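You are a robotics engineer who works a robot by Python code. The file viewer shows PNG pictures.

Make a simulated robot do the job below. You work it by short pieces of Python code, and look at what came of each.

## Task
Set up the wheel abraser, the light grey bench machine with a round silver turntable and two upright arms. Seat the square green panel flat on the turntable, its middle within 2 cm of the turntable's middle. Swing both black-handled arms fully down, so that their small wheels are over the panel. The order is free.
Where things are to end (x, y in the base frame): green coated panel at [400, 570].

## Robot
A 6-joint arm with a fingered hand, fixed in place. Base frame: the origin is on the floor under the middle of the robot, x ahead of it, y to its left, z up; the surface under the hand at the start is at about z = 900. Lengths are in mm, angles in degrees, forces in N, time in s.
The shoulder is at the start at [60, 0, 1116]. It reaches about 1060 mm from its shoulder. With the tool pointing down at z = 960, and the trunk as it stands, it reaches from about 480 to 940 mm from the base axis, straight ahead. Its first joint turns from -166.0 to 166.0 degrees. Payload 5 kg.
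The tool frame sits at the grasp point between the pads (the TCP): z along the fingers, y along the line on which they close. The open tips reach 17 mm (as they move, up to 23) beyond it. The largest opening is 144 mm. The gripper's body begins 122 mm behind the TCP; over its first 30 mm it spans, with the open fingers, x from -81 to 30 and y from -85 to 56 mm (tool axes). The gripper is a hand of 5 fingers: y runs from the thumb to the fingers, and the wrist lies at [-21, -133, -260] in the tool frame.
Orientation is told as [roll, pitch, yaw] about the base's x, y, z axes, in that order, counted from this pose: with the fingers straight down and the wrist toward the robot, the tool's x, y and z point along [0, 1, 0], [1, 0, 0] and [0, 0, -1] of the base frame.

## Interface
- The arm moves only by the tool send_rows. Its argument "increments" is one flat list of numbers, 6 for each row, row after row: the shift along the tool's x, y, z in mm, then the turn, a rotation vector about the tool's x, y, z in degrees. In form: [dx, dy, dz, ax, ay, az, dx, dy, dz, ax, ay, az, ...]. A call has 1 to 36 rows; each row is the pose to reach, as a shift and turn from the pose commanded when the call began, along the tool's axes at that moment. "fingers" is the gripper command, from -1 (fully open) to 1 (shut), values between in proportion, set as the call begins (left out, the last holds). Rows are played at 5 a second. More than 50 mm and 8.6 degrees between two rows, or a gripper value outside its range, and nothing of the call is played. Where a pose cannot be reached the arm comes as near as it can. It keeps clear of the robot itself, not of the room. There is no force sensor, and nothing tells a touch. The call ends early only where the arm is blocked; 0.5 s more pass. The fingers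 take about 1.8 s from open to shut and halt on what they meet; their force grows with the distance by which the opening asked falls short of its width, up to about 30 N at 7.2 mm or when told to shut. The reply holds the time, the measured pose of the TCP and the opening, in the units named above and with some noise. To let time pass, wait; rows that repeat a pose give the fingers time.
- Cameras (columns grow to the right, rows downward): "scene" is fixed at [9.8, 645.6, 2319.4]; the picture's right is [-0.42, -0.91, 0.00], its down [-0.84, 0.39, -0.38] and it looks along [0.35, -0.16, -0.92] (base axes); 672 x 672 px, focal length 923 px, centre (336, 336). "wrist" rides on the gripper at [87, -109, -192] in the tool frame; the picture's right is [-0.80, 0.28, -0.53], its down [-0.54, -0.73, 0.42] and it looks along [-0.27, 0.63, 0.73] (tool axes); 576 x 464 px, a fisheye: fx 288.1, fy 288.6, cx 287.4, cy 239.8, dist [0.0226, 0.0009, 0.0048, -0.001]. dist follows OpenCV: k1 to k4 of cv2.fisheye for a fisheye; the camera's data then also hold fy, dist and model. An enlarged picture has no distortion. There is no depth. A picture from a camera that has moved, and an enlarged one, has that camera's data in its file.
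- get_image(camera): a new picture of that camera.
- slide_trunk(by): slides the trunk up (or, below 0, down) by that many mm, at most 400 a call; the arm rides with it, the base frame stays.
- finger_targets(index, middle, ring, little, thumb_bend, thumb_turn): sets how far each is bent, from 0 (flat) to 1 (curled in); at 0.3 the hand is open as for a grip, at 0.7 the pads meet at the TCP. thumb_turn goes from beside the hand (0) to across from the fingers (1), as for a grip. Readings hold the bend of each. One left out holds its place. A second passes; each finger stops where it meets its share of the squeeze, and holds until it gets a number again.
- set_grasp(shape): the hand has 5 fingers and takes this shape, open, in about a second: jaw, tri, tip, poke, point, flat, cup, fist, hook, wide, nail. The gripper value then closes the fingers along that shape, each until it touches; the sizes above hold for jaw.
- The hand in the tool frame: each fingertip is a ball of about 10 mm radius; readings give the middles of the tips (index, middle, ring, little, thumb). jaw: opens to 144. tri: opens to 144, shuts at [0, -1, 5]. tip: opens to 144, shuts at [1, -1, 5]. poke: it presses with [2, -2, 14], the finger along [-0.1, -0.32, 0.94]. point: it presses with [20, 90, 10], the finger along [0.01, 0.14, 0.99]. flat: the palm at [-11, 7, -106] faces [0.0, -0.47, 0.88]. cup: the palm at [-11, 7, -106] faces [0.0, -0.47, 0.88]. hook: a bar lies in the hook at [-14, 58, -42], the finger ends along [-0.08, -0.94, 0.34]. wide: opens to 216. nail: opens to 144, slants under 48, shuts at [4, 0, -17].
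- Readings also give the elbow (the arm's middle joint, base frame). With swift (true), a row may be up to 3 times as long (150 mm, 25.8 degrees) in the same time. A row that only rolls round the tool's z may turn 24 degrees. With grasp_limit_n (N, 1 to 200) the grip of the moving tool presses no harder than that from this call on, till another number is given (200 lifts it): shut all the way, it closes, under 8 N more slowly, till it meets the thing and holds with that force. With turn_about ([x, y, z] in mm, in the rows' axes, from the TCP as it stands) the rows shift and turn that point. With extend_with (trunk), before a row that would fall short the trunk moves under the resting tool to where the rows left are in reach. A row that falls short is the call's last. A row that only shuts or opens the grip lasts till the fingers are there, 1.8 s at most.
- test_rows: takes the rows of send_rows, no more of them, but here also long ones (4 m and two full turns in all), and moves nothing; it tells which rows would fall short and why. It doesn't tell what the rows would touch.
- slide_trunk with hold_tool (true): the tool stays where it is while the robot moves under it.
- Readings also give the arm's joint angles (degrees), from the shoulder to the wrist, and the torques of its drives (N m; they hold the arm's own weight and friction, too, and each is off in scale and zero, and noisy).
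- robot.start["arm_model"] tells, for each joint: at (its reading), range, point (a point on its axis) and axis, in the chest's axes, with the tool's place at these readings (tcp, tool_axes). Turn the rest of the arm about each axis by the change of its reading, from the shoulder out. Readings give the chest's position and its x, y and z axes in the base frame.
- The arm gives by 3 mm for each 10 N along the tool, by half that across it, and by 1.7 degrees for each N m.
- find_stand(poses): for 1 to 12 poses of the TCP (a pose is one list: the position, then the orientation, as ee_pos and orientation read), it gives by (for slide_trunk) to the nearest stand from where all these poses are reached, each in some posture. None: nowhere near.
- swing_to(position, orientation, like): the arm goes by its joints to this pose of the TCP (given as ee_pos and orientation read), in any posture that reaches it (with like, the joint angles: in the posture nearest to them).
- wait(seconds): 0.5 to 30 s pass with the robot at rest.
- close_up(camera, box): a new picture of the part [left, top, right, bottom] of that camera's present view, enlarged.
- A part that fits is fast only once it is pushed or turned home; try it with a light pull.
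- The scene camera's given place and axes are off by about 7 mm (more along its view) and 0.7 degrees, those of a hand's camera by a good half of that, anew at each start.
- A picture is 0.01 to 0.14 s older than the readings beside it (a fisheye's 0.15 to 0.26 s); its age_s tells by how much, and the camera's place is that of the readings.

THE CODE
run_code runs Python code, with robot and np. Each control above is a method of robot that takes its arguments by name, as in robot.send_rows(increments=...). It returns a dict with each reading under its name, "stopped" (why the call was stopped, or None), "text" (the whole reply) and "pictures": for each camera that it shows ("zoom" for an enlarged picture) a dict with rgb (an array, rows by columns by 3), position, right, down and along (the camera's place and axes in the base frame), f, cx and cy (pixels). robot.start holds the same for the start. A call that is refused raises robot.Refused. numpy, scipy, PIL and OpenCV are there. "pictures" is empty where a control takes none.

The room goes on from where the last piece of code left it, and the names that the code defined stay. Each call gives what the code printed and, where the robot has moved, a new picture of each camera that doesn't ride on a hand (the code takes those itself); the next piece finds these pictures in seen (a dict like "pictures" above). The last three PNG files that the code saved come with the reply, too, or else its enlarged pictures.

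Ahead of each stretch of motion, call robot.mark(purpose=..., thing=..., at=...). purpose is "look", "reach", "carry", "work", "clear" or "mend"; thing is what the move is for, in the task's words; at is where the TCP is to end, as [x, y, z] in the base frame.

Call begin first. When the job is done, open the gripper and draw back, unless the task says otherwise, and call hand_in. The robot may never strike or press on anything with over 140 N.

Request:
begin()

```text
The code runs in /workdir/runs/start0.
clock: 0.0
ee_pos: [418.3, 221.4, 1387.9]
orientation: [0.0, 0.0, 0.1]
finger_gap: 143.9
shape: jaw
bend: [0.3, 0.3, 0.3, 0.3, 0.3, 0.97]
fingertips: [[8.7, 82.1, 4.6], [-15.7, 82.3, 5.9], [-39.3, 82.7, -0.4], [-61.4, 79.7, -25.5], [-0.4, -83.2, 2.9]]
joint angles: [-41.4, -17.5, 0.0, 86.8, -53.8, 98.5, 8.5]
joint torques: [-0.2, -11.87, 0.15, -15.17, -1.47, -2.07, 0.19]
elbow: [8.8, -47.4, 1464.4]
trunk travel left (down, up): [-525.0, 65.0]
chest position: [0.4, 1.0, 1115.6]
chest axes: [[1.0, 0.0004, -0.0002], [-0.0004, 1.0, -0.0008], [0.0002, 0.0008, 1.0]]
at 0 s; pictures: scene
```

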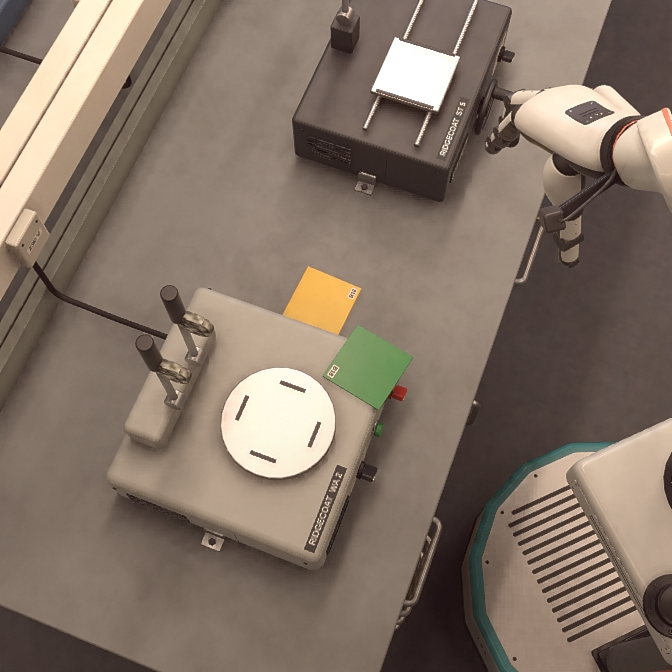

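```python
import json
s=robot.start
print({k:v for k,v in s.items() if k not in('pictures','text')})
p=s['pictures']
for k,v in p.items(): print(k,{a:b for a,b in v.items() if a!='rgb'})
from PIL import Image
r1=robot.close_up(camera='scene',box=[300,300,440,440])
r2=robot.close_up(camera='scene',box=[110,265,250,465])
r3=robot.get_image(camera='wrist')
for r in (r1,r2,r3):
    for k,v in r['pictures'].items(): print(k,v['rgb'].shape,{a:b for a,b in v.items() if a!='rgb'})
Image.fromarray(r1['pictures']['zoom']['rgb']).save('a.png')
Image.fromarray(r2['pictures']['zoom']['rgb']).save('b.png')
Image.fromarray(r3['pictures']['wrist']['rgb']).save('c.png')
```

```text
{'stopped': None, 'clock': 0.0, 'ee_pos': [418.3, 221.4, 1387.9], 'orientation': [0.0, 0.0, 0.1], 'finger_gap': 143.9, 'shape': 'jaw', 'bend': [0.3, 0.3, 0.3, 0.3, 0.3, 0.97], 'fingertips': [[8.7, 82.1, 4.6], [-15.7, 82.3, 5.9], [-39.3, 82.7, -0.4], [-61.4, 79.7, -25.5], [-0.4, -83.2, 2.9]], 'joint angles': [-41.4, -17.5, 0.0, 86.8, -53.8, 98.5, 8.5], 'joint torques': [-0.2, -11.87, 0.15, -15.17, -1.47, -2.07, 0.19], 'elbow': [8.8, -47.4, 1464.4], 'trunk travel left (down, up)': [-525.0, 65.0], 'chest position': [0.4, 1.0, 1115.6], 'chest axes': [[1.0, 0.0004, -0.0002], [-0.0004, 1.0, -0.0008], [0.0002, 0.0008, 1.0]], 'arm_model': {'at': [-41.44, -17.49, 0.0, 86.76, -53.81, 98.48, 8.54], 'range': [[-164.0, 164.0], [-84.0, 118.0], [0.0, 0.0], [2.0, 147.0], [-164.0, 164.0], [-164.0, 164.0], [-172.0, 172.0]], 'point': [[59.9, -0.7, -171.4], [59.8, -0.9, 0.3], [35.9, -22.1, 101.4], [8.1, -46.8, 349.3], [89.7, 25.2, 432.5], [285.3, 197.8, 531.4], [327.4, 197.9, 475.5]], 'axis': [[0.0002, 0.0008, -1.0], [-0.6619, 0.7496, 0.0005], [0.0, 0.0, 0.0], [-0.6619, 0.7496, 0.0005], [0.701, 0.6187, 0.3547], [0.1978, 0.857, -0.4758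], [0.6019, 0.0014, -0.7986]], 'slides': [False, False, False, False, False, False, False], 'tcp': [418.6, 219.5, 271.3], 'tool_axes': [[-0.0006, 1.0, 0.0012], [1.0, 0.0006, 0.0001], [0.0001, 0.0012, -1.0]]}}
scene {'position': array([   9.8,  645.6, 2319.4]), 'right': array([-0.4226, -0.9063,  0.    ]), 'down': array([-0.8372,  0.3903, -0.3831]), 'along': array([ 0.3473, -0.1619, -0.9237]), 'f': 923.2, 'cx': 336.0, 'cy': 336.0, 'age_s': 0.054}
wrist {'position': array([ 309.4,  308.9, 1578.3]), 'right': array([ 0.2856, -0.7959,  0.5337]), 'down': array([-0.7248, -0.5438, -0.4232]), 'along': array([ 0.627 , -0.266 , -0.7322]), 'f': 288.1, 'cx': 287.4, 'cy': 239.8, 'fy': 288.6, 'dist': array([ 0.0226,  0.0009,  0.0048, -0.001 ]), 'model': 'fisheye', 'age_s': 0.18}
zoom (672, 672, 3) {'position': array([   9.8,  645.6, 2319.4]), 'right': array([-0.4226, -0.9063,  0.    ]), 'down': array([-0.8372,  0.3903, -0.3831]), 'along': array([ 0.3473, -0.1619, -0.9237]), 'f': 4431.1, 'cx': 172.8, 'cy': 172.8, 'age_s': 0.054}
zoom (672, 672, 3) {'position': array([   9.8,  645.6, 2319.4]), 'right': array([-0.4226, -0.9063,  0.    ]), 'down': array([-0.8372,  0.3903, -0.3831]), 'along': array([ 0.3473, -0.1619, -0.9237]), 'f': 3101.8, 'cx': 860.2, 'cy': 238.6, 'age_s': 0.054}
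wrist (464, 576, 3) {'position': array([ 309.4,  308.9, 1578.3]), 'right': array([ 0.2856, -0.7959,  0.5337]), 'down': array([-0.7248, -0.5438, -0.4232]), 'along': array([ 0.627 , -0.266 , -0.7322]), 'f': 288.1, 'cx': 287.4, 'cy': 239.8, 'fy': 288.6, 'dist': array([ 0.0226,  0.0009,  0.0048, -0.001 ]), 'model': 'fisheye', 'age_s': 0.18}
at 0 s; pictures: a.png, b.png, c.png
```

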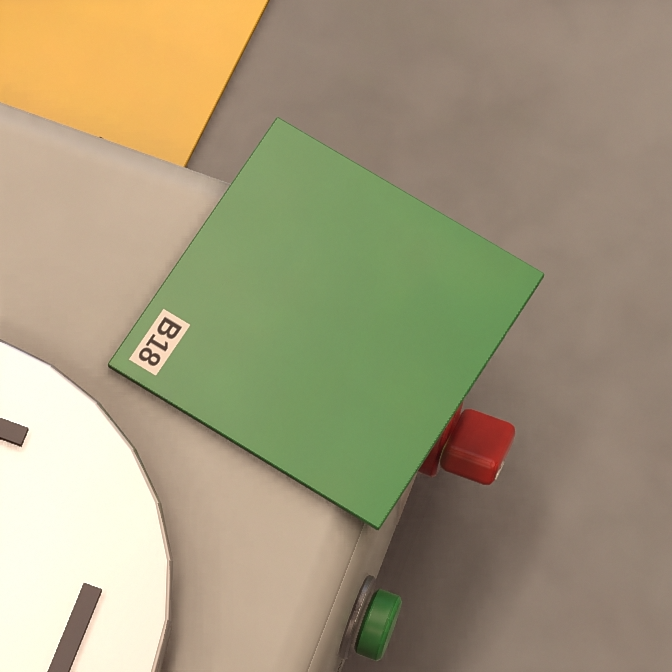

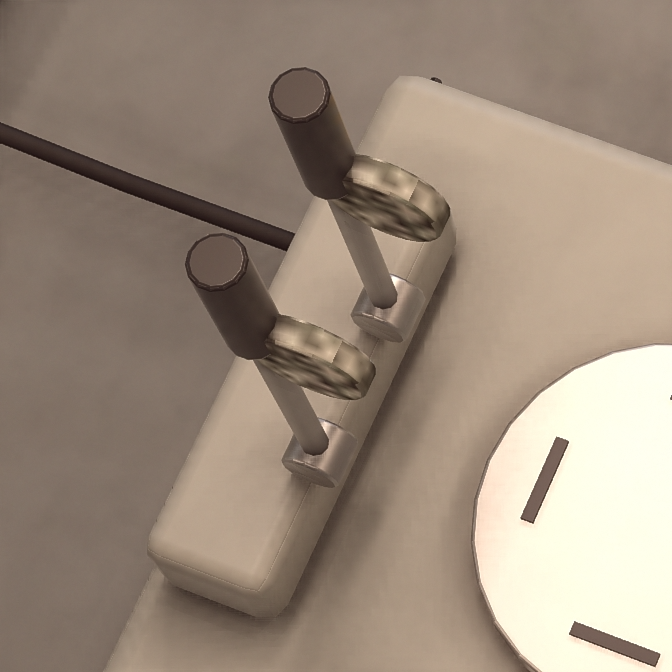

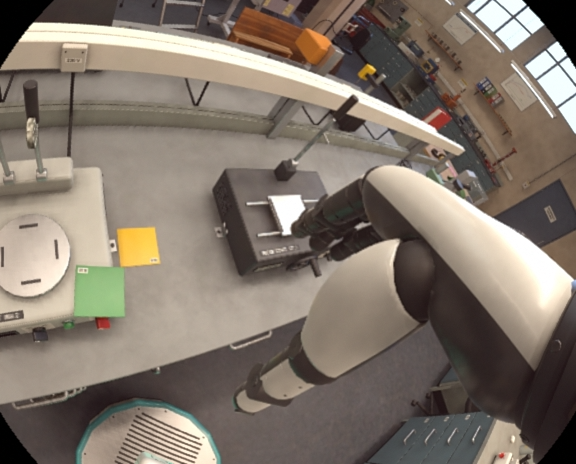

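```python
Z={}
Z['s_panel']=r1['pictures']['zoom'];Z['s_arms']=r2['pictures']['zoom'];Z['w0']=r3['pictures']['wrist'];Z['s0']=p['scene']
def cu(name,cam,box,save=True):
    r=robot.close_up(camera=cam,box=box);Z[name]=r['pictures']['zoom']
    if save: Image.fromarray(Z[name]['rgb']).save(name+'.png')
    return Z[name]
cu('w_panel','wrist',[0,200,170,350]);cu('w_arms','wrist',[0,70,130,210]);cu('s_turn','scene',[210,350,350,490])
for k in ('w_panel','w_arms','s_turn'): print(Z[k]['rgb'].shape,{a:b for a,b in Z[k].items() if a!='rgb'})
```

```text
(576, 576, 3) {'position': array([ 309.4,  308.9, 1578.3]), 'right': array([ 0.2856, -0.7959,  0.5337]), 'down': array([-0.7248, -0.5438, -0.4232]), 'along': array([ 0.627 , -0.266 , -0.7322]), 'f': 501.7, 'cx': 792.5, 'cy': 187.4, 'age_s': 0.18}
(576, 576, 3) {'position': array([ 309.4,  308.9, 1578.3]), 'right': array([ 0.2856, -0.7959,  0.5337]), 'down': array([-0.7248, -0.5438, -0.4232]), 'along': array([ 0.627 , -0.266 , -0.7322]), 'f': 495.7, 'cx': 875.9, 'cy': 574.5, 'age_s': 0.18}
(672, 672, 3) {'position': array([   9.8,  645.6, 2319.4]), 'right': array([-0.4226, -0.9063,  0.    ]), 'down': array([-0.8372,  0.3903, -0.3831]), 'along': array([ 0.3473, -0.1619, -0.9237]), 'f': 4431.1, 'cx': 604.8, 'cy': -67.2, 'age_s': 0.054}
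at 0 s; pictures: w_panel.png, w_arms.png, s_turn.png
```

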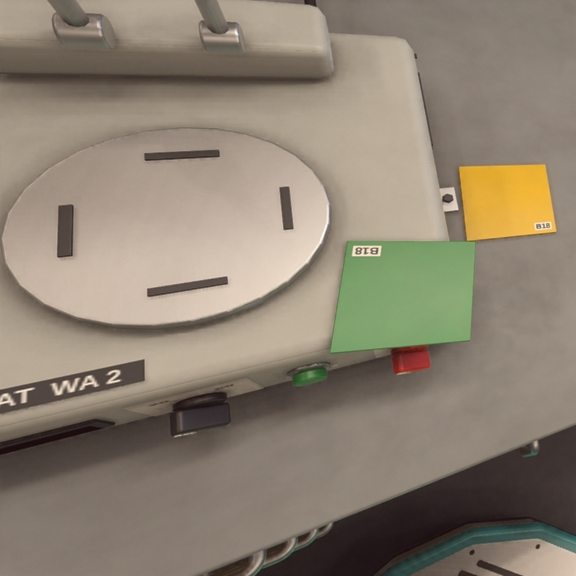

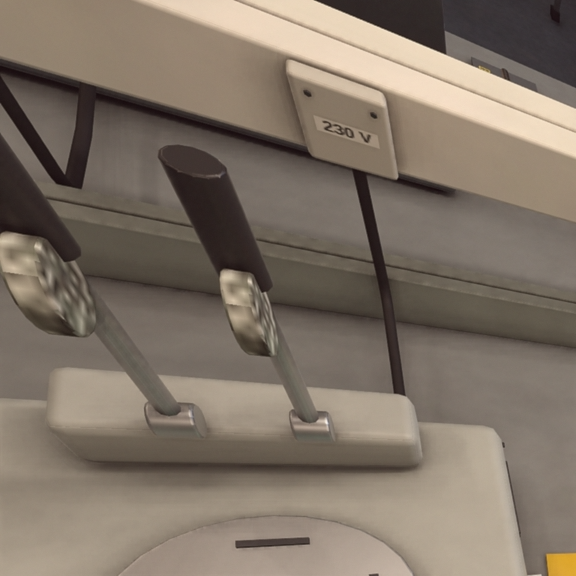

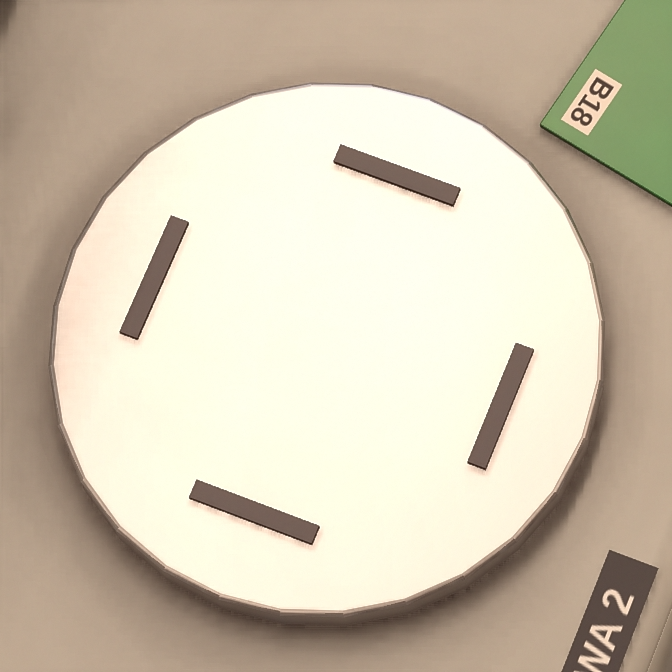

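```python
import cv2
np.set_printoptions(precision=1,suppress=True,linewidth=150)
def ray(c,u,v):
    if c.get('model')=='fisheye':
        K=np.array([[c['f'],0,c['cx']],[0,c['fy'],c['cy']],[0,0,1]])
        x,y=cv2.fisheye.undistortPoints(np.array([[[u,v]]],float),K,np.array(c['dist']))[0,0]
    else: x,y=(u-c['cx'])/c['f'],(v-c['cy'])/c['f']
    d=np.array(c['right'])*x+np.array(c['down'])*y+np.array(c['along'])
    return np.array(c['position']),d/np.linalg.norm(d)
def tri(*obs):
    A=np.zeros((3,3));b=np.zeros(3);rs=[]
    for n,u,v in obs:
        o,d=ray(Z[n],u,v);M=np.eye(3)-np.outer(d,d);A+=M;b+=M@o;rs.append((o,M))
    P=np.linalg.solve(A,b)
    return P,[round(float(np.linalg.norm(M@(P-o))),1) for o,M in rs]
def atz(n,u,v,z):
    o,d=ray(Z[n],u,v);return o+d*(z-o[2])/d[2]
def proj(c,P):
    P=np.atleast_2d(P)-np.array(c['position'])
    X=np.stack([P@c['right'],P@c['down'],P@c['along']],1)
    if c.get('model')=='fisheye':
        r=np.hypot(X[:,0],X[:,1]);th=np.arctan2(r,X[:,2]);k=c['dist']
        td=th*(1+k[0]*th**2+k[1]*th**4+k[2]*th**6+k[3]*th**8)
        return np.stack([c['cx']+c['f']*td*X[:,0]/r,c['cy']+c['fy']*td*X[:,1]/r],1)
    return np.stack([c['cx']+c['f']*X[:,0]/X[:,2],c['cy']+c['f']*X[:,1]/X[:,2]],1)
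pairs={
'pA(label)':[('s_panel',108,365),('w_panel',347,241)],
'pB':[('s_panel',277,118),('w_panel',475.5,242)],
'pC':[('s_panel',544,273),('w_panel',470.5,340)],
'pD':[('s_panel',379,526),('w_panel',331,351.5)],
'barR(-y)':[('s_turn',397,175),('w_panel',286.5,207.5)],
'barFar':[('s_turn',154,277),('w_panel',182,154.5)],
'barL':[('s_turn',254.5,511),('w_panel',65.5,230)],
'barNear':[('s_turn',501,405),('w_panel',187.5,286)],
'topR':[('s_arms',299,94),('w_arms',192,161)],
'hubR':[('s_arms',384,300),('w_arms',309,416)],
'hubL':[('s_arms',315,446),('w_arms',169,409)],
'red':[('s_panel',480,440),('w_panel',411,358)],
'yellow':[('s0',361.5,290),('w_panel',556,232)],
'yellow2':[('s0',308.5,267),('w_panel',545,165)],
}
for k,v in pairs.items(): print(k,*tri(*v))
```

```text
pA(label) [ 434.   468.6 1057.5] [1.4, 1.4]
pB [ 479.2  390.1 1071.5] [2.6, 2.6]
pC [ 400.8  341.4 1078.9] [1.3, 1.3]
pD [ 356.1  417.9 1059.3] [1.9, 1.9]
barR(-y) [ 434.9  515.  1064.3] [1.8, 1.8]
barFar [ 437.4  593.2 1058.4] [2.4, 2.4]
barL [ 361.5  594.4 1055.7] [0.7, 0.7]
barNear [ 359.   516.5 1062.4] [0.0, 0.0]
topR [ 523.1  628.5 1302.6] [5.6, 5.6]
hubR [ 519.1  626.2 1111.4] [3.6, 3.6]
hubL [ 473.2  675.4 1107.9] [3.0, 3.0]
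red [ 376.2  373.3 1032.5] [3.0, 3.0]
yellow [558.2 343.7 994.6] [3.9, 3.9]
yellow2 [635.9 401.2 977.4] [6.7, 6.7]
at 0 s; pictures: none, as the robot has not moved
```

```python
cu('s_hand','scene',[470,80,670,280]);cu('s_pan6','scene',[313,312,425,424]);cu('w_pan6','wrist',[55,245,145,335])
```

```text
at 0 s; pictures: s_hand.png, s_pan6.png, w_pan6.png
```

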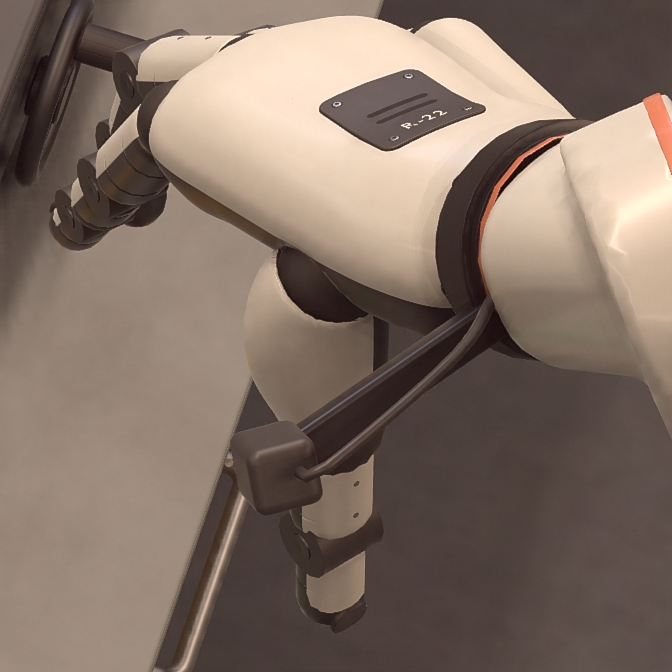

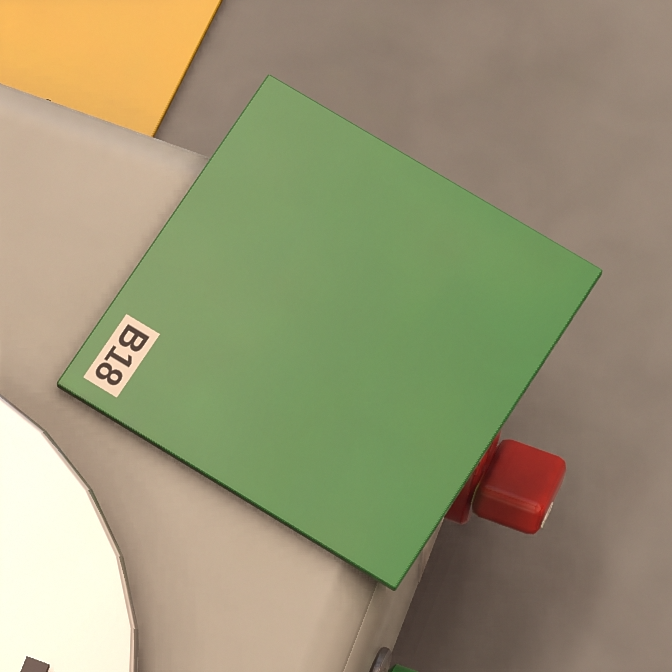

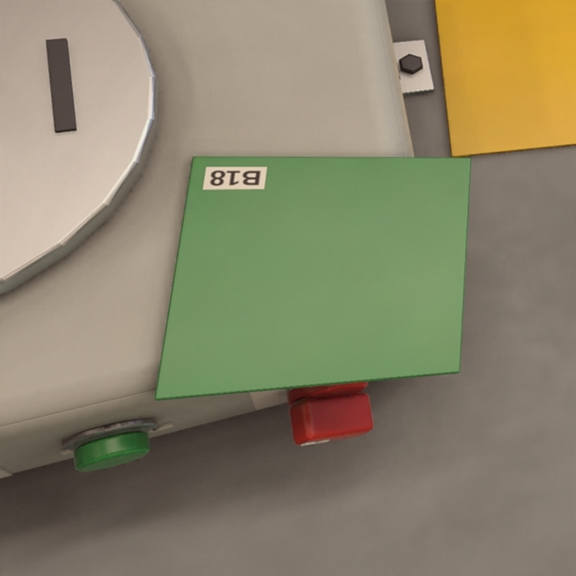

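```python
cu('s_blk','scene',[330,20,520,210]);cu('w_blk','wrist',[200,150,340,290]);cu('w_hand','wrist',[220,150,500,430])
```

```text
at 0 s; pictures: s_blk.png, w_blk.png, w_hand.png
```

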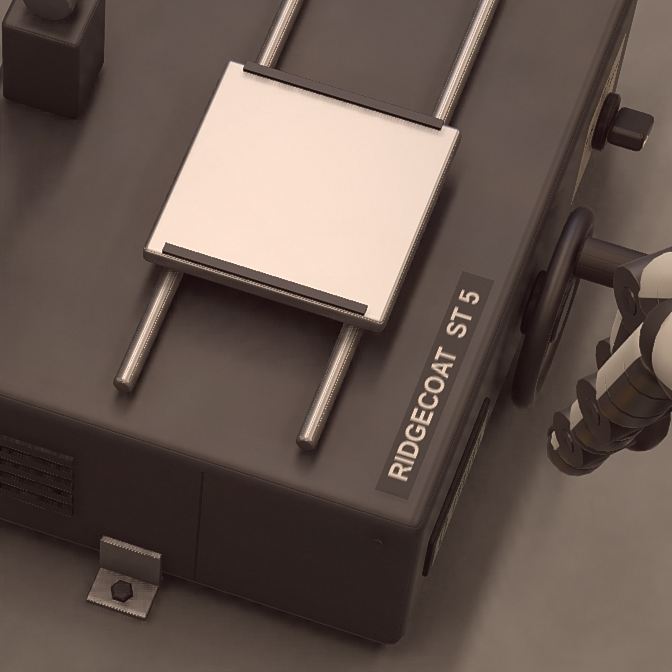

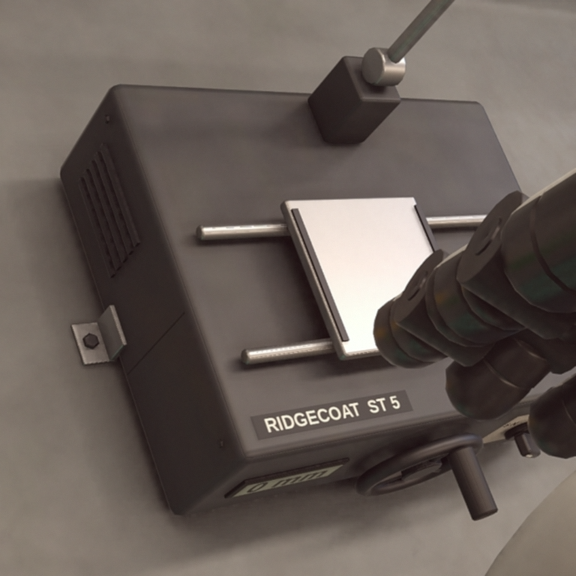

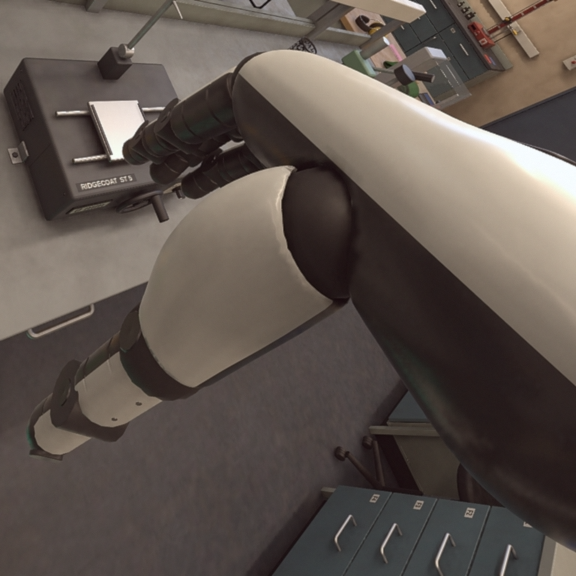

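```python
cu('s_yel','scene',[265,245,377,357]);cu('w_yel','wrist',[95,205,175,285]);cu('s_front','scene',[280,410,440,570])
```

```text
at 0 s; pictures: s_yel.png, w_yel.png, s_front.png
```

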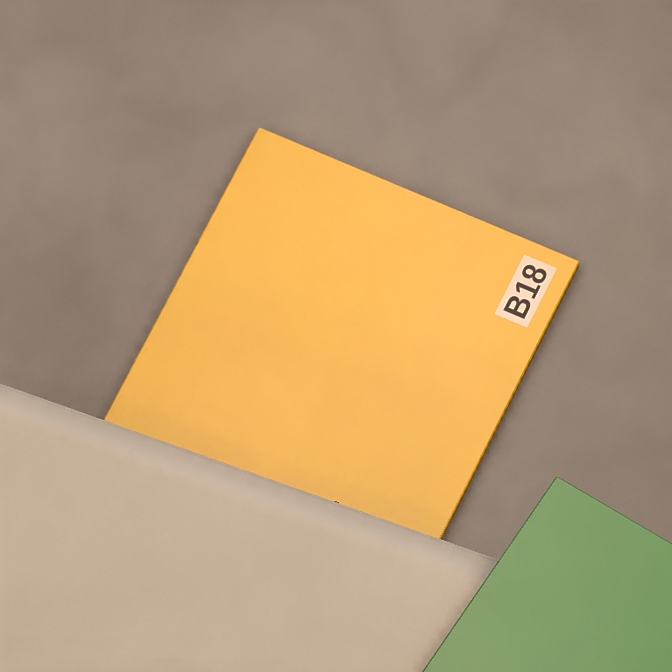

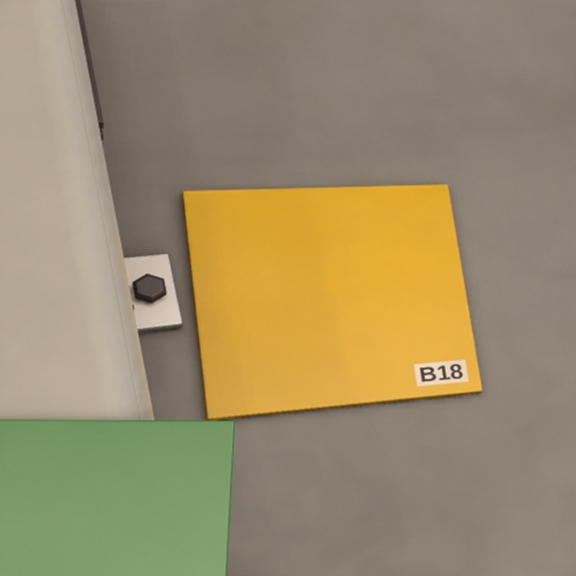

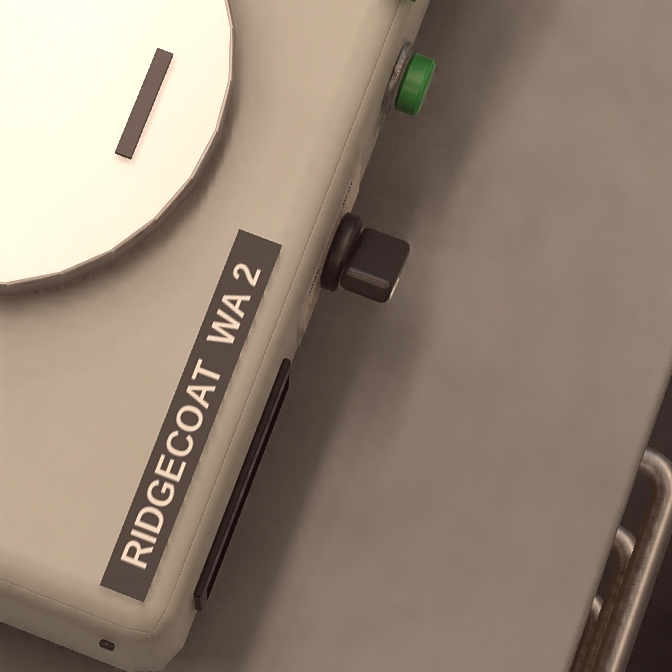

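```python
from scipy.spatial.transform import Rotation as Rot
from scipy.optimize import least_squares
R0=np.array([[0,1,0],[1,0,0],[0,0,-1.]]).T
def Rof(o): return Rot.from_euler('xyz',o,degrees=True).as_matrix()@R0
def oof(R): return Rot.from_matrix(R@R0.T).as_euler('xyz',degrees=True)
def camR(c): return np.array([c['right'],c['down'],c['along']]).T
def corr(name,x):
    c=dict(Z[name]);d=x[:6] if name[0]=='s' else x[6:12]
    R=camR(c);c['position']=np.array(c['position'])+R@d[:3];R=R@Rot.from_rotvec(np.radians(d[3:])).as_matrix()
    c['right'],c['down'],c['along']=R.T;return c
OB={ # name:(zgroup,[(view,u,v)])
'A':('pan',[('s_pan6',57.5,384),('w_pan6',192.5,156.5)]),
'B':('pan',[('s_pan6',268.5,74.5),('w_pan6',471,158)]),
'C':('pan',[('s_pan6',602,270),('w_pan6',459.5,371.5)]),
'D':('pan',[('s_pan6',395,587),('w_pan6',156,397.5)]),
'bR':('bar',[('s_turn',397,175),('w_pan6',61.5,85)]),
'bF':('bar',[('s_turn',154.3,277),('w_panel',182,154.7)]),
'bL':('bar',[('s_turn',254.5,511),('w_panel',65.5,230.3)]),
'bN':('bar',[('s_turn',501,405.5),('w_panel',187.5,286)]),
'y1':('yel',[('s_yel',259,128),('w_yel',448,184.5)]),
'y2':('yel',[('s_yel',578.5,261),('w_yel',482,390)]),
'y3':('yel',[('w_yel',183.5,191.5)]),
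'y4':('yel',[('w_yel',207,417)]),
'l1':('top',[('s_front',239,229.5),('w_panel',144.5,360)]),
'l2':('top',[('s_front',282,244.5),('w_panel',145,381)]),
'bolt':(None,[('s_blk',122,589),('w_blk',91,341)]),
'k1':('blk',[('s_blk',464,271),('w_blk',408,390)]),
'k2':('blk',[('s_blk',491,279),('w_blk',413,411)]),
'k3':('blk',[('s_blk',375,489),('w_blk',250,417)]),
'k4':('blk',[('s_blk',405,499),('w_blk',258,441)]),
'c1':('car',[('s_blk',144,250),('w_blk',286,201)]),
'c2':('car',[('s_blk',231,62),('w_blk',414,198)]),
'topR':(None,[('s_arms',299,94),('w_arms',192,161)]),
'hubR':('hub',[('s_arms',384,300),('w_arms',309,416)]),
'hubL':('hub',[('s_arms',315,446),('w_arms',169,409)]),
}
SIG={'hubR':3,'hubL':3,'k1':2,'k2':2,'k3':2,'k4':2,'c1':2,'c2':2}
Rs=Rof(s['orientation']);ft=np.array(s['fingertips'])@Rs.T+s['ee_pos']
KN=[('s_hand',ft[0],74,224,8),('s_hand',ft[4],333,600,8),('w_blk',ft[0],407,334,8),('w_hand',ft[4],50,434,6)]
def bundle(extra=None,verbose=True):
    names=list(OB);gs=sorted({g for g,_ in OB.values() if g})
    x0=[0]*12
    P0={}
    for n in names:
        ob=OB[n][1];P0[n]=tri(*ob)[0] if len(ob)>1 else atz(*ob[0],950)
        x0+=list(P0[n])
    x0+=[np.mean([P0[n][2] for n in names if OB[n][0]==g]) for g in gs]
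    def unpack(x): return {n:x[12+3*i:15+3*i] for i,n in enumerate(names)},{g:x[12+3*len(names)+i] for i,g in enumerate(gs)}
    def res(x):
        P,G=unpack(x);r=list(x[:3]/[5,5,9])+list(x[3:6]/.5)+list(x[6:9]/3)+list(x[9:12]/.3)
        C={}
        for n in names:
            g,ob=OB[n]
            for vw,u,v in ob:
                if vw not in C:C[vw]=corr(vw,x)
                r+=list((proj(C[vw],P[n])[0]-[u,v])/SIG.get(n,1.))
            if g:r.append((P[n][2]-G[g])/.2)
        for vw,Q,u,v,sg in KN: r+=list((proj(corr(vw,x),Q)[0]-[u,v])/sg)
        if extra:r+=extra(P,G)
        return np.array(r)
    o=least_squares(res,np.array(x0,float),loss='soft_l1',f_scale=2,x_scale='jac');P,G=unpack(o.x)
    cov=np.linalg.pinv(o.jac.T@o.jac)
    if verbose:
        print('cost',o.cost,'cam',np.round(o.x[:12],2).tolist());print({g:round(v,1) for g,v in G.items()})
        for i,n in enumerate(names):
            print(n,P[n],np.sqrt(np.diag(cov))[12+3*i:15+3*i],[np.round(proj(corr(vw,o.x),P[n])[0]-[u,v],1).tolist() for vw,u,v in OB[n][1]])
        for vw,Q,u,v,sg in KN:print(vw,proj(corr(vw,o.x),Q)[0]-[u,v])
    return o.x[:12],P,G
nr=np.linalg.norm
def ex(P,G):
    L=[nr(P[a]-P[b]) for a,b in('AB','BC','CD','DA')]+[nr(P[a]-P[b]) for a,b in(('y1','y2'),('y2','y4'),('y4','y3'),('y3','y1'))]
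    return [(l-np.mean(L))/.4 for l in L]+[(nr(P['A']-P['C'])-nr(P['B']-P['D']))/.4]
X,P,G=bundle(ex)
print([nr(P[a]-P[b]) for a,b in('AB','BC','CD','DA',('y1','y2'),('bR','bL'),('bF','bN'))],(P['bR']+P['bL']+P['bF']+P['bN'])/4)
```

```text
cost 8.58407564549637 cam [-1.23, 0.71, 2.93, -0.47, -0.74, -0.22, 1.17, -2.0, 0.2, 0.11, 0.24, -0.02]
{'bar': np.float64(1017.4), 'blk': np.float64(1018.0), 'car': np.float64(1043.3), 'hub': np.float64(1077.1), 'pan': np.float64(1002.9), 'top': np.float64(1000.2), 'yel': np.float64(902.9)}
A [ 449.9  483.6 1002.9] [2.9 2.6 7.1] [[-0.3, -0.1], [0.6, 0.4]]
B [ 504.1  399.7 1002.9] [3.1 2.2 7.1] [[0.1, 0.0], [-0.3, -0.2]]
C [ 420.2  345.7 1002.9] [2.5 2.1 7.1] [[-0.1, -0.3], [-0.3, -0.0]]
D [ 366.3  429.5 1002.9] [2.3 2.3 7.1] [[-0.2, -0.2], [-0.2, 1.0]]
bR [ 448.6  532.3 1017.4] [2.9 2.9 6.9] [[0.4, -0.2], [-0.4, -0.4]]
bF [ 449.3  613.5 1017.4] [3.1 3.6 6.9] [[-0.1, 0.3], [0.6, 0.0]]
bL [ 368.6  613.9 1017.4] [2.7 3.6 6.9] [[0.1, -0.1], [-0.1, -0.1]]
bN [ 367.6  533.3 1017.4] [2.5 2.9 6.9] [[-0.1, 0.3], [0.5, 0.1]]
y1 [674.5 412.2 902.9] [4.8 2.6 8.4] [[0.0, -0.4], [-0.5, 0.2]]
y2 [598.6 347.6 902.9] [4.1 2.4 8.4] [[-0.0, 0.2], [-0.2, 0.1]]
y3 [609.8 488.1 902.9] [4.3 3.  8.4] [[0.0, -0.4]]
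y4 [533.9 423.7 902.9] [3.6 2.6 8.4] [[0.4, 0.3]]
l1 [ 317.1  520.3 1000.2] [2.4 2.9 7.1] [[0.3, 0.0], [-0.2, -0.6]]
l2 [ 306.   509.1 1000.2] [2.4 2.8 7.1] [[0.1, 0.3], [0.2, -0.4]]
bolt [773.2 259.9 907.6] [6.2 2.9 9.4] [[-0.1, 0.8], [1.1, -0.5]]
k1 [ 804.7   66.4 1018. ] [6.8 4.3 8.5] [[-0.1, -1.2], [-1.6, 1.3]]
k2 [ 794.2   56.9 1018. ] [6.7 4.3 8.5] [[0.6, 0.5], [0.2, -1.3]]
k3 [ 713.1  160.6 1018. ] [5.8 3.3 8.5] [[-0.5, 0.0], [0.4, 0.5]]
k4 [ 702.   150.1 1018. ] [5.7 3.4 8.5] [[0.6, 0.5], [0.1, -1.1]]
c1 [ 862.7  208.8 1043.3] [7.  3.2 7.8] [[0.4, -0.1], [-0.4, -0.4]]
c2 [ 944.5  123.8 1043.3] [7.9 3.9 7.8] [[-0.1, -0.2], [-0.3, 0.4]]
topR [ 532.7  646.  1286.5] [3.3 3.6 4.4] [[0.0, 0.2], [0.2, -0.2]]
hubR [ 533.   647.1 1077.1] [3.9 4.  6.7] [[-0.5, -0.9], [-0.8, 1.9]]
hubL [ 483.7  697.2 1077.1] [3.6 4.4 6.7] [[-0.3, -0.9], [-0.8, 1.2]]
s_hand [0.6 3.8]
s_hand [ 1.  -4.2]
w_blk [-2.4 -4. ]
w_hand [ 2.3 -0.5]
[np.float64(99.9225465174854), np.float64(99.80794069831931), np.float64(99.65460969651014), np.float64(99.59830938893273), np.float64(99.71611456342832), np.float64(114.22177883084714), np.float64(114.46307114856941)] [ 408.5  573.3 1017.4]
at 0 s; pictures: none, as the robot has not moved
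```

```python
def atzc(n,u,v,z):
    o,d=ray(corr(n,X),u,v);return o+d*(z-o[2])/d[2]
def dirn(a): return np.array([np.cos(np.radians(a)),np.sin(np.radians(a)),0])
NC=(P['bR']+P['bL']+P['bF']+P['bN'])/4; U=dirn(44.5);V=dirn(134.5)
PC=(P['A']+P['B']+P['C']+P['D'])/4; Aa=dirn(32.85);Bb=dirn(122.85)
mf=lambda Q:np.array([(Q-NC)@U,(Q-NC)@V,Q[2]]); pf=lambda Q:np.array([(Q-PC)@Aa,(Q-PC)@Bb,Q[2]])
for n,u,v in(('w_pan6',414,156),('w_pan6',385,0),('w_yel',154,419),('w_yel',148,419),('s_pan6',208,157),('s_pan6',0,84),('w_pan6',10,428),('w_pan6',150,403)):
    for z in(1000,988):
        Q=atzc(n,u,v,z);print(n,u,v,'m',mf(Q),'p',pf(Q))
print('turntable rim',[mf(atzc('s_turn',u,v,1015)) for u,v in((330,84),(55,350),(600,330),(330,610))])
print('bars',[mf(atzc('s_turn',u,v,1017.4)) for u,v in((340,144),(334,161),(461,188),(454,205),(172,216),(189,221),(120,332),(137,338),(196,480),(190,497),(320,526),(313,543),(516,343),(534,349),(468,462),(486,468))])
# kinematics
am=s['arm_model'];q0=np.array(am['at']);pts=np.array(am['point']);axs=np.array(am['axis']);rng=np.array(am['range'])
CH=np.array(s['chest position'])
def fk(q,chest=CH,allp=False):
    R=np.eye(3);t=np.zeros(3);J=[]
    for i in range(7):
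        J.append(R@pts[i]+t+chest)
        if i==2: continue
        Ri=Rot.from_rotvec(axs[i]/nr(axs[i])*np.radians(q[i]-q0[i])).as_matrix()
        t=R@(pts[i]-Ri@pts[i])+t;R=R@Ri
    pos=R@np.array(am['tcp'])+t+chest;Rt=R@np.array(am['tool_axes']).T
    return (pos,Rt,J) if allp else (pos,Rt)
idx=[0,1,3,4,5,6]
def ik(pos,R,qi,chest=CH):
    def f(x):
        q=np.zeros(7);q[idx]=x;p_,R_=fk(q,chest)
        return np.r_[p_-pos,300*Rot.from_matrix(R_@R.T).as_rotvec()]
    o=least_squares(f,np.array(qi)[idx],method='lm');q=np.zeros(7);q[idx]=o.x;return q,nr(o.fun)
for sgn,end in((1,212.85),(-1,-147.15)):
    q=q0.copy()
    T=PC-30*Bb+[0,0,7]
    for k in np.linspace(0,1,13):
        q,e=ik(np.array(s['ee_pos'])*(1-k)+(T+[0,0,60])*k,Rof([0,0,end*k]),q);print(round(end*k),q,round(e,1))
    q,e=ik(T,Rof([0,0,end]),q);print('grasp',q,e)
```

```text
w_pan6 414 156 m [ -47.2 -169.3 1000. ] p [  51.7  -27.6 1000. ]
w_pan6 414 156 m [ -42.9 -170.3  988. ] p [ 56.1 -27.8 988. ]
w_pan6 385 0 m [  34.9 -169.6 1000. ] p [ 132.1  -11.3 1000. ]
w_pan6 385 0 m [  40.9 -170.6  988. ] p [138.2 -11.1 988. ]
w_yel 154 419 m [ -47.4 -169.3 1000. ] p [  51.4  -27.7 1000. ]
w_yel 154 419 m [ -43.2 -170.3  988. ] p [ 55.8 -27.8 988. ]
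w_yel 148 419 m [ -47.1 -167.7 1000. ] p [  51.4  -26.  1000. ]
w_yel 148 419 m [ -42.8 -168.7  988. ] p [ 55.8 -26.1 988. ]
s_pan6 208 157 m [ -46.5 -165.1 1000. ] p [  51.5  -23.4 1000. ]
s_pan6 208 157 m [ -44.8 -169.6  988. ] p [ 54.1 -27.5 988. ]
s_pan6 0 84 m [  10.8 -165.1 1000. ] p [ 107.6  -11.8 1000. ]
s_pan6 0 84 m [  13.  -169.6  988. ] p [110.7 -15.8 988. ]
w_pan6 10 428 m [-128.2  -33.1 1000. ] p [ -55.2   89.4 1000. ]
w_pan6 10 428 m [-125.6  -31.3  988. ] p [-53.   91.7 988. ]
w_pan6 150 403 m [-131.5  -71.  1000. ] p [ -50.8   51.6 1000. ]
w_pan6 150 403 m [-129.   -69.9  988. ] p [-48.5  53.2 988. ]
turntable rim [array([  31.3,  -78.4, 1015. ]), array([  77.1,   31.5, 1015. ]), array([ -76.4,  -33.6, 1015. ]), array([ -32.2,   76.3, 1015. ])]
bars [array([  20.4,  -60.4, 1017.4]), array([  20. ,  -54.6, 1017.4]), array([ -20.1,  -60.3, 1017.4]), array([ -20.1,  -54.4, 1017.4]), array([  60. ,  -20.2, 1017.4]), array([  54.5,  -20.6, 1017.4]), array([  60.2,   19.8, 1017.4]), array([  54.6,   19.7, 1017.4]), array([  20.4,   54.3, 1017.4]), array([  20. ,   59.8, 1017.4]), array([ -20. ,   54.1, 1017.4]), array([ -20. ,   59.7, 1017.4]), array([ -54.2,  -20. , 1017.4]), array([ -60. ,  -20.1, 1017.4]), array([ -54.3,   20. , 1017.4]), array([ -60. ,   19.8, 1017.4])]
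0 [-41.7 -17.4   0.   86.5 -54.2  98.9   8.5] 0.0
18 [-36.  -19.8   0.   92.5 -36.3  85.6  -6.5] 0.0
35 [-30.1 -19.5   0.   96.2 -18.7  78.6 -28. ] 0.0
53 [-25.4 -16.5   0.   97.6  -4.4  78.4 -52.4] 0.0
71 [-22.7 -11.3   0.   96.8   4.4  83.4 -76.2] 0.0
89 [-22.   -4.5   0.   93.9   7.3  91.6 -97.8] 0.0
106 [ -23.     3.2    0.    89.2    5.5  101.4 -117.6] 0.0
124 [ -25.2   11.2    0.    83.2   -0.2  112.1 -136.4] 0.0
142 [ -28.3   19.3    0.    76.3   -9.   123.4 -155.3] 0.0
160 [ -31.9   26.9    0.    69.1  -20.8  135.3 -175.5] 0.0
177 [ -35.9   33.9    0.    62.2  -36.   147.7 -197.8] 0.0
195 [ -40.1   39.9    0.    56.4  -54.2  160.2 -222.6] 0.0
213 [ -44.3   44.3    0.    52.8  -71.6  169.3 -246.4] 0.0
grasp [ -44.3   45.6    0.    59.   -51.   145.7 -226.4] 2.576947910380638e-13
0 [-41.7 -17.4   0.   86.5 -54.2  98.9   8.5] 0.0
-12 [-47.1 -14.5   0.   88.1 -63.9 104.   23.2] 0.0
-25 [-50.7 -10.2   0.   88.2 -71.6 110.9  35. ] 0.0
-37 [-52.9  -4.9   0.   86.8 -77.5 118.7  44.7] 0.0
-49 [-53.9   1.    0.   84.3 -81.9 127.   52.4] 0.0
-61 [-54.    7.3   0.   80.7 -85.4 135.6  58.7] 0.0
-74 [-53.5  13.7   0.   76.4 -88.6 144.7  63.6] 0.0
-86 [-52.5  20.    0.   71.7 -91.9 154.5  67. ] 0.0
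-98 [-51.1  26.    0.   66.8 -96.9 166.2  68. ] 0.0
-110 [ -49.5   31.     0.    63.2 -103.9  180.    66.6] 3.1
-123 [-47.8  35.2   0.   60.4 -96.8 180.   78.9] 6.4
-135 [-46.1  39.8   0.   56.6 -89.4 180.   91.1] 4.4
-147 [-44.3  44.3   0.   52.9 -92.8 190.7  92.4] 0.0
grasp [ -44.3   45.6    0.    59.1 -114.3  214.3   70.3] 3.3334005594612124e-13
at 0 s; pictures: none, as the robot has not moved
```

```python
from scipy.spatial.transform import Slerp
CMD={'p':np.array(s['ee_pos'],float),'R':Rof([0,0,0.05])}
LAST={'r':s}
def rows_of(poses):
    out=[]
    for p_,R_ in poses:
        out+=list(CMD['R'].T@(np.array(p_)-CMD['p']))+list(np.degrees(Rot.from_matrix(CMD['R'].T@R_).as_rotvec()))
    return [float(round(v,3)) for v in out]
def ease(n): 
    t=np.arange(1,n+1)/n;return 0.5-0.5*np.cos(np.pi*t)
def line(p1,R1,n,p0=None,R0_=None):
    p0=CMD['p'] if p0 is None else p0;R0_=CMD['R'] if R0_ is None else R0_
    sl=Slerp([0,1],Rot.from_matrix([R0_,R1]))
    return [(p0*(1-k)+np.array(p1)*k,sl(min(k,1)).as_matrix()) for k in ease(n)]
def tips(r=None):
    r=r or LAST['r'];return np.array(r['fingertips'])@Rof(r['orientation']).T+r['ee_pos']
def show(r):
    LAST['r']=r
    for k in('stopped','clock','ee_pos','orientation','finger_gap','bend','fingertips','joint angles','joint torques'):print(k,r.get(k))
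    print('cmd',CMD['p'],oof(CMD['R']))
def go(poses,**kw):
    r=robot.send_rows(increments=rows_of(poses),**kw)
    if r['stopped']: print(r['text']);CMD['p']=np.array(r['ee_pos'],float);CMD['R']=Rof(r['orientation'])
    else: CMD['p']=np.array(poses[-1][0],float);CMD['R']=poses[-1][1]
    show(r);return r
def test(poses): print(robot.test_rows(increments=rows_of(poses))['text'])
Rg=Rof([0,0,32.85]);Tg=PC-22*Bb;Tg[2]=1015
path=line(Tg+[0,0,55],Rg,13)
test(path+[(Tg,Rg)])
robot.mark(purpose='reach',thing='green coated panel',at=[float(v) for v in Tg])
r=go(path,fingers=-0.67)
Z['w1']=robot.get_image(camera='wrist')['pictures']['wrist'];Image.fromarray(Z['w1']['rgb']).resize((1152,928),Image.LANCZOS).save('w1.png')
```

```text
every row is in reach
fingertips at the last pose, as now bent (base frame): [[511.0, 447.0, 1009.0], [525.0, 427.0, 1008.0], [538.0, 408.0, 1014.0], [548.0, 388.0, 1040.0], [378.0, 351.0, 1011.0]]
stopped None
clock 3.6
ee_pos [446.9, 395.2, 1067.8]
orientation [-0.1, -0.4, 32.9]
finger_gap 120.1
bend [0.37, 0.37, 0.37, 0.37, 0.37, 0.98]
fingertips [[8.8, 69.8, 6.1], [-16.7, 70.1, 4.9], [-38.7, 70.7, 0.0], [-61.5, 70.6, -22.2], [0.6, -71.4, 4.7]]
joint angles [-46.8, -1.7, 0.0, 117.3, -26.1, 33.6, 17.8]
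joint torques [0.42, -20.88, 0.69, -15.9, -0.44, -1.94, 0.19]
cmd [ 447.1  396.1 1070. ] [ 0.   0.  32.9]
at 4 s; pictures: scene, w1.png
```

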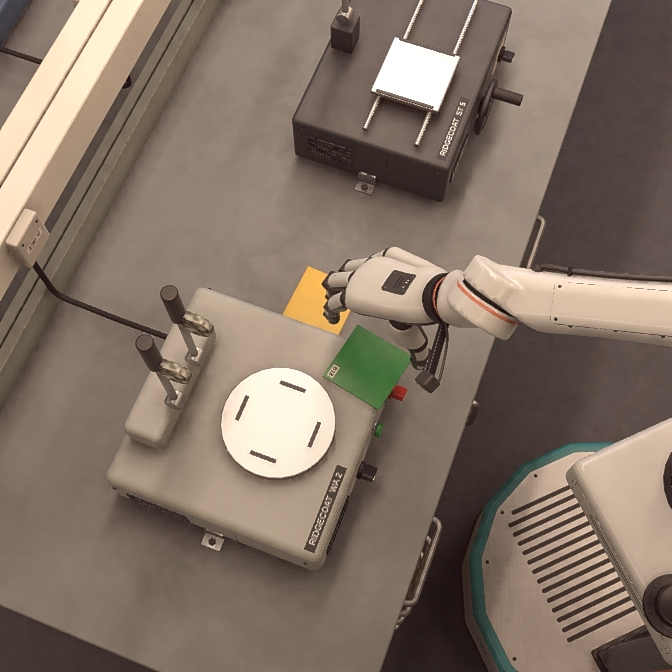

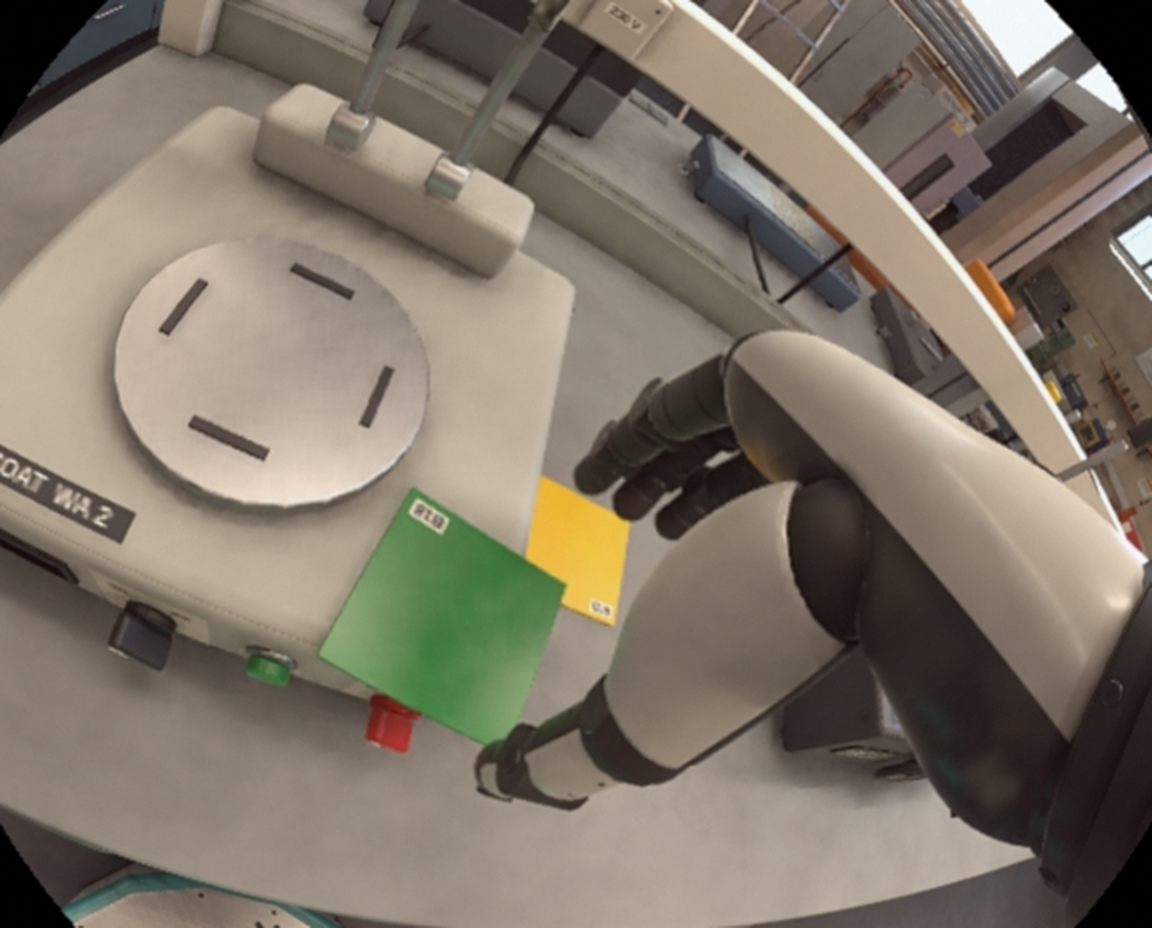

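```python
cu('w1_pan','wrist',[150,235,300,385]);cu('w1_turn','wrist',[55,105,220,270]);cu('w1_hub','wrist',[120,0,300,140])
print(Z['w1']['position'],Z['w1_pan']['position'],Z['w1_turn']['position'],Z['w1_hub']['position'])
for n,ks in(('w1_pan','ABCD'),('w1_turn',['bR','bF','bL','bN']),('w1_hub',['hubR','hubL'])):
    for k in ks: print(n,k,proj(corr(n,X),P[k]))
```

```text
[ 306.1  408.7 1260.6] [ 306.1  408.7 1260.6] [ 306.1  408.7 1260.6] [ 306.1  408.7 1260.6]
w1_pan A [[263.4  29.8]]
w1_pan B [[519.5 189.3]]
w1_pan C [[413.6 495.8]]
w1_pan D [[ 76. 328.]]
w1_turn bR [[501.6 358.4]]
w1_turn bF [[418.5 209.4]]
w1_turn bL [[202.2 220.1]]
w1_turn bN [[293.9 403.4]]
w1_hub hubR [[398.8 406.4]]
w1_hub hubL [[258.2 310.8]]
at 4 s; pictures: w1_pan.png, w1_turn.png, w1_hub.png
```

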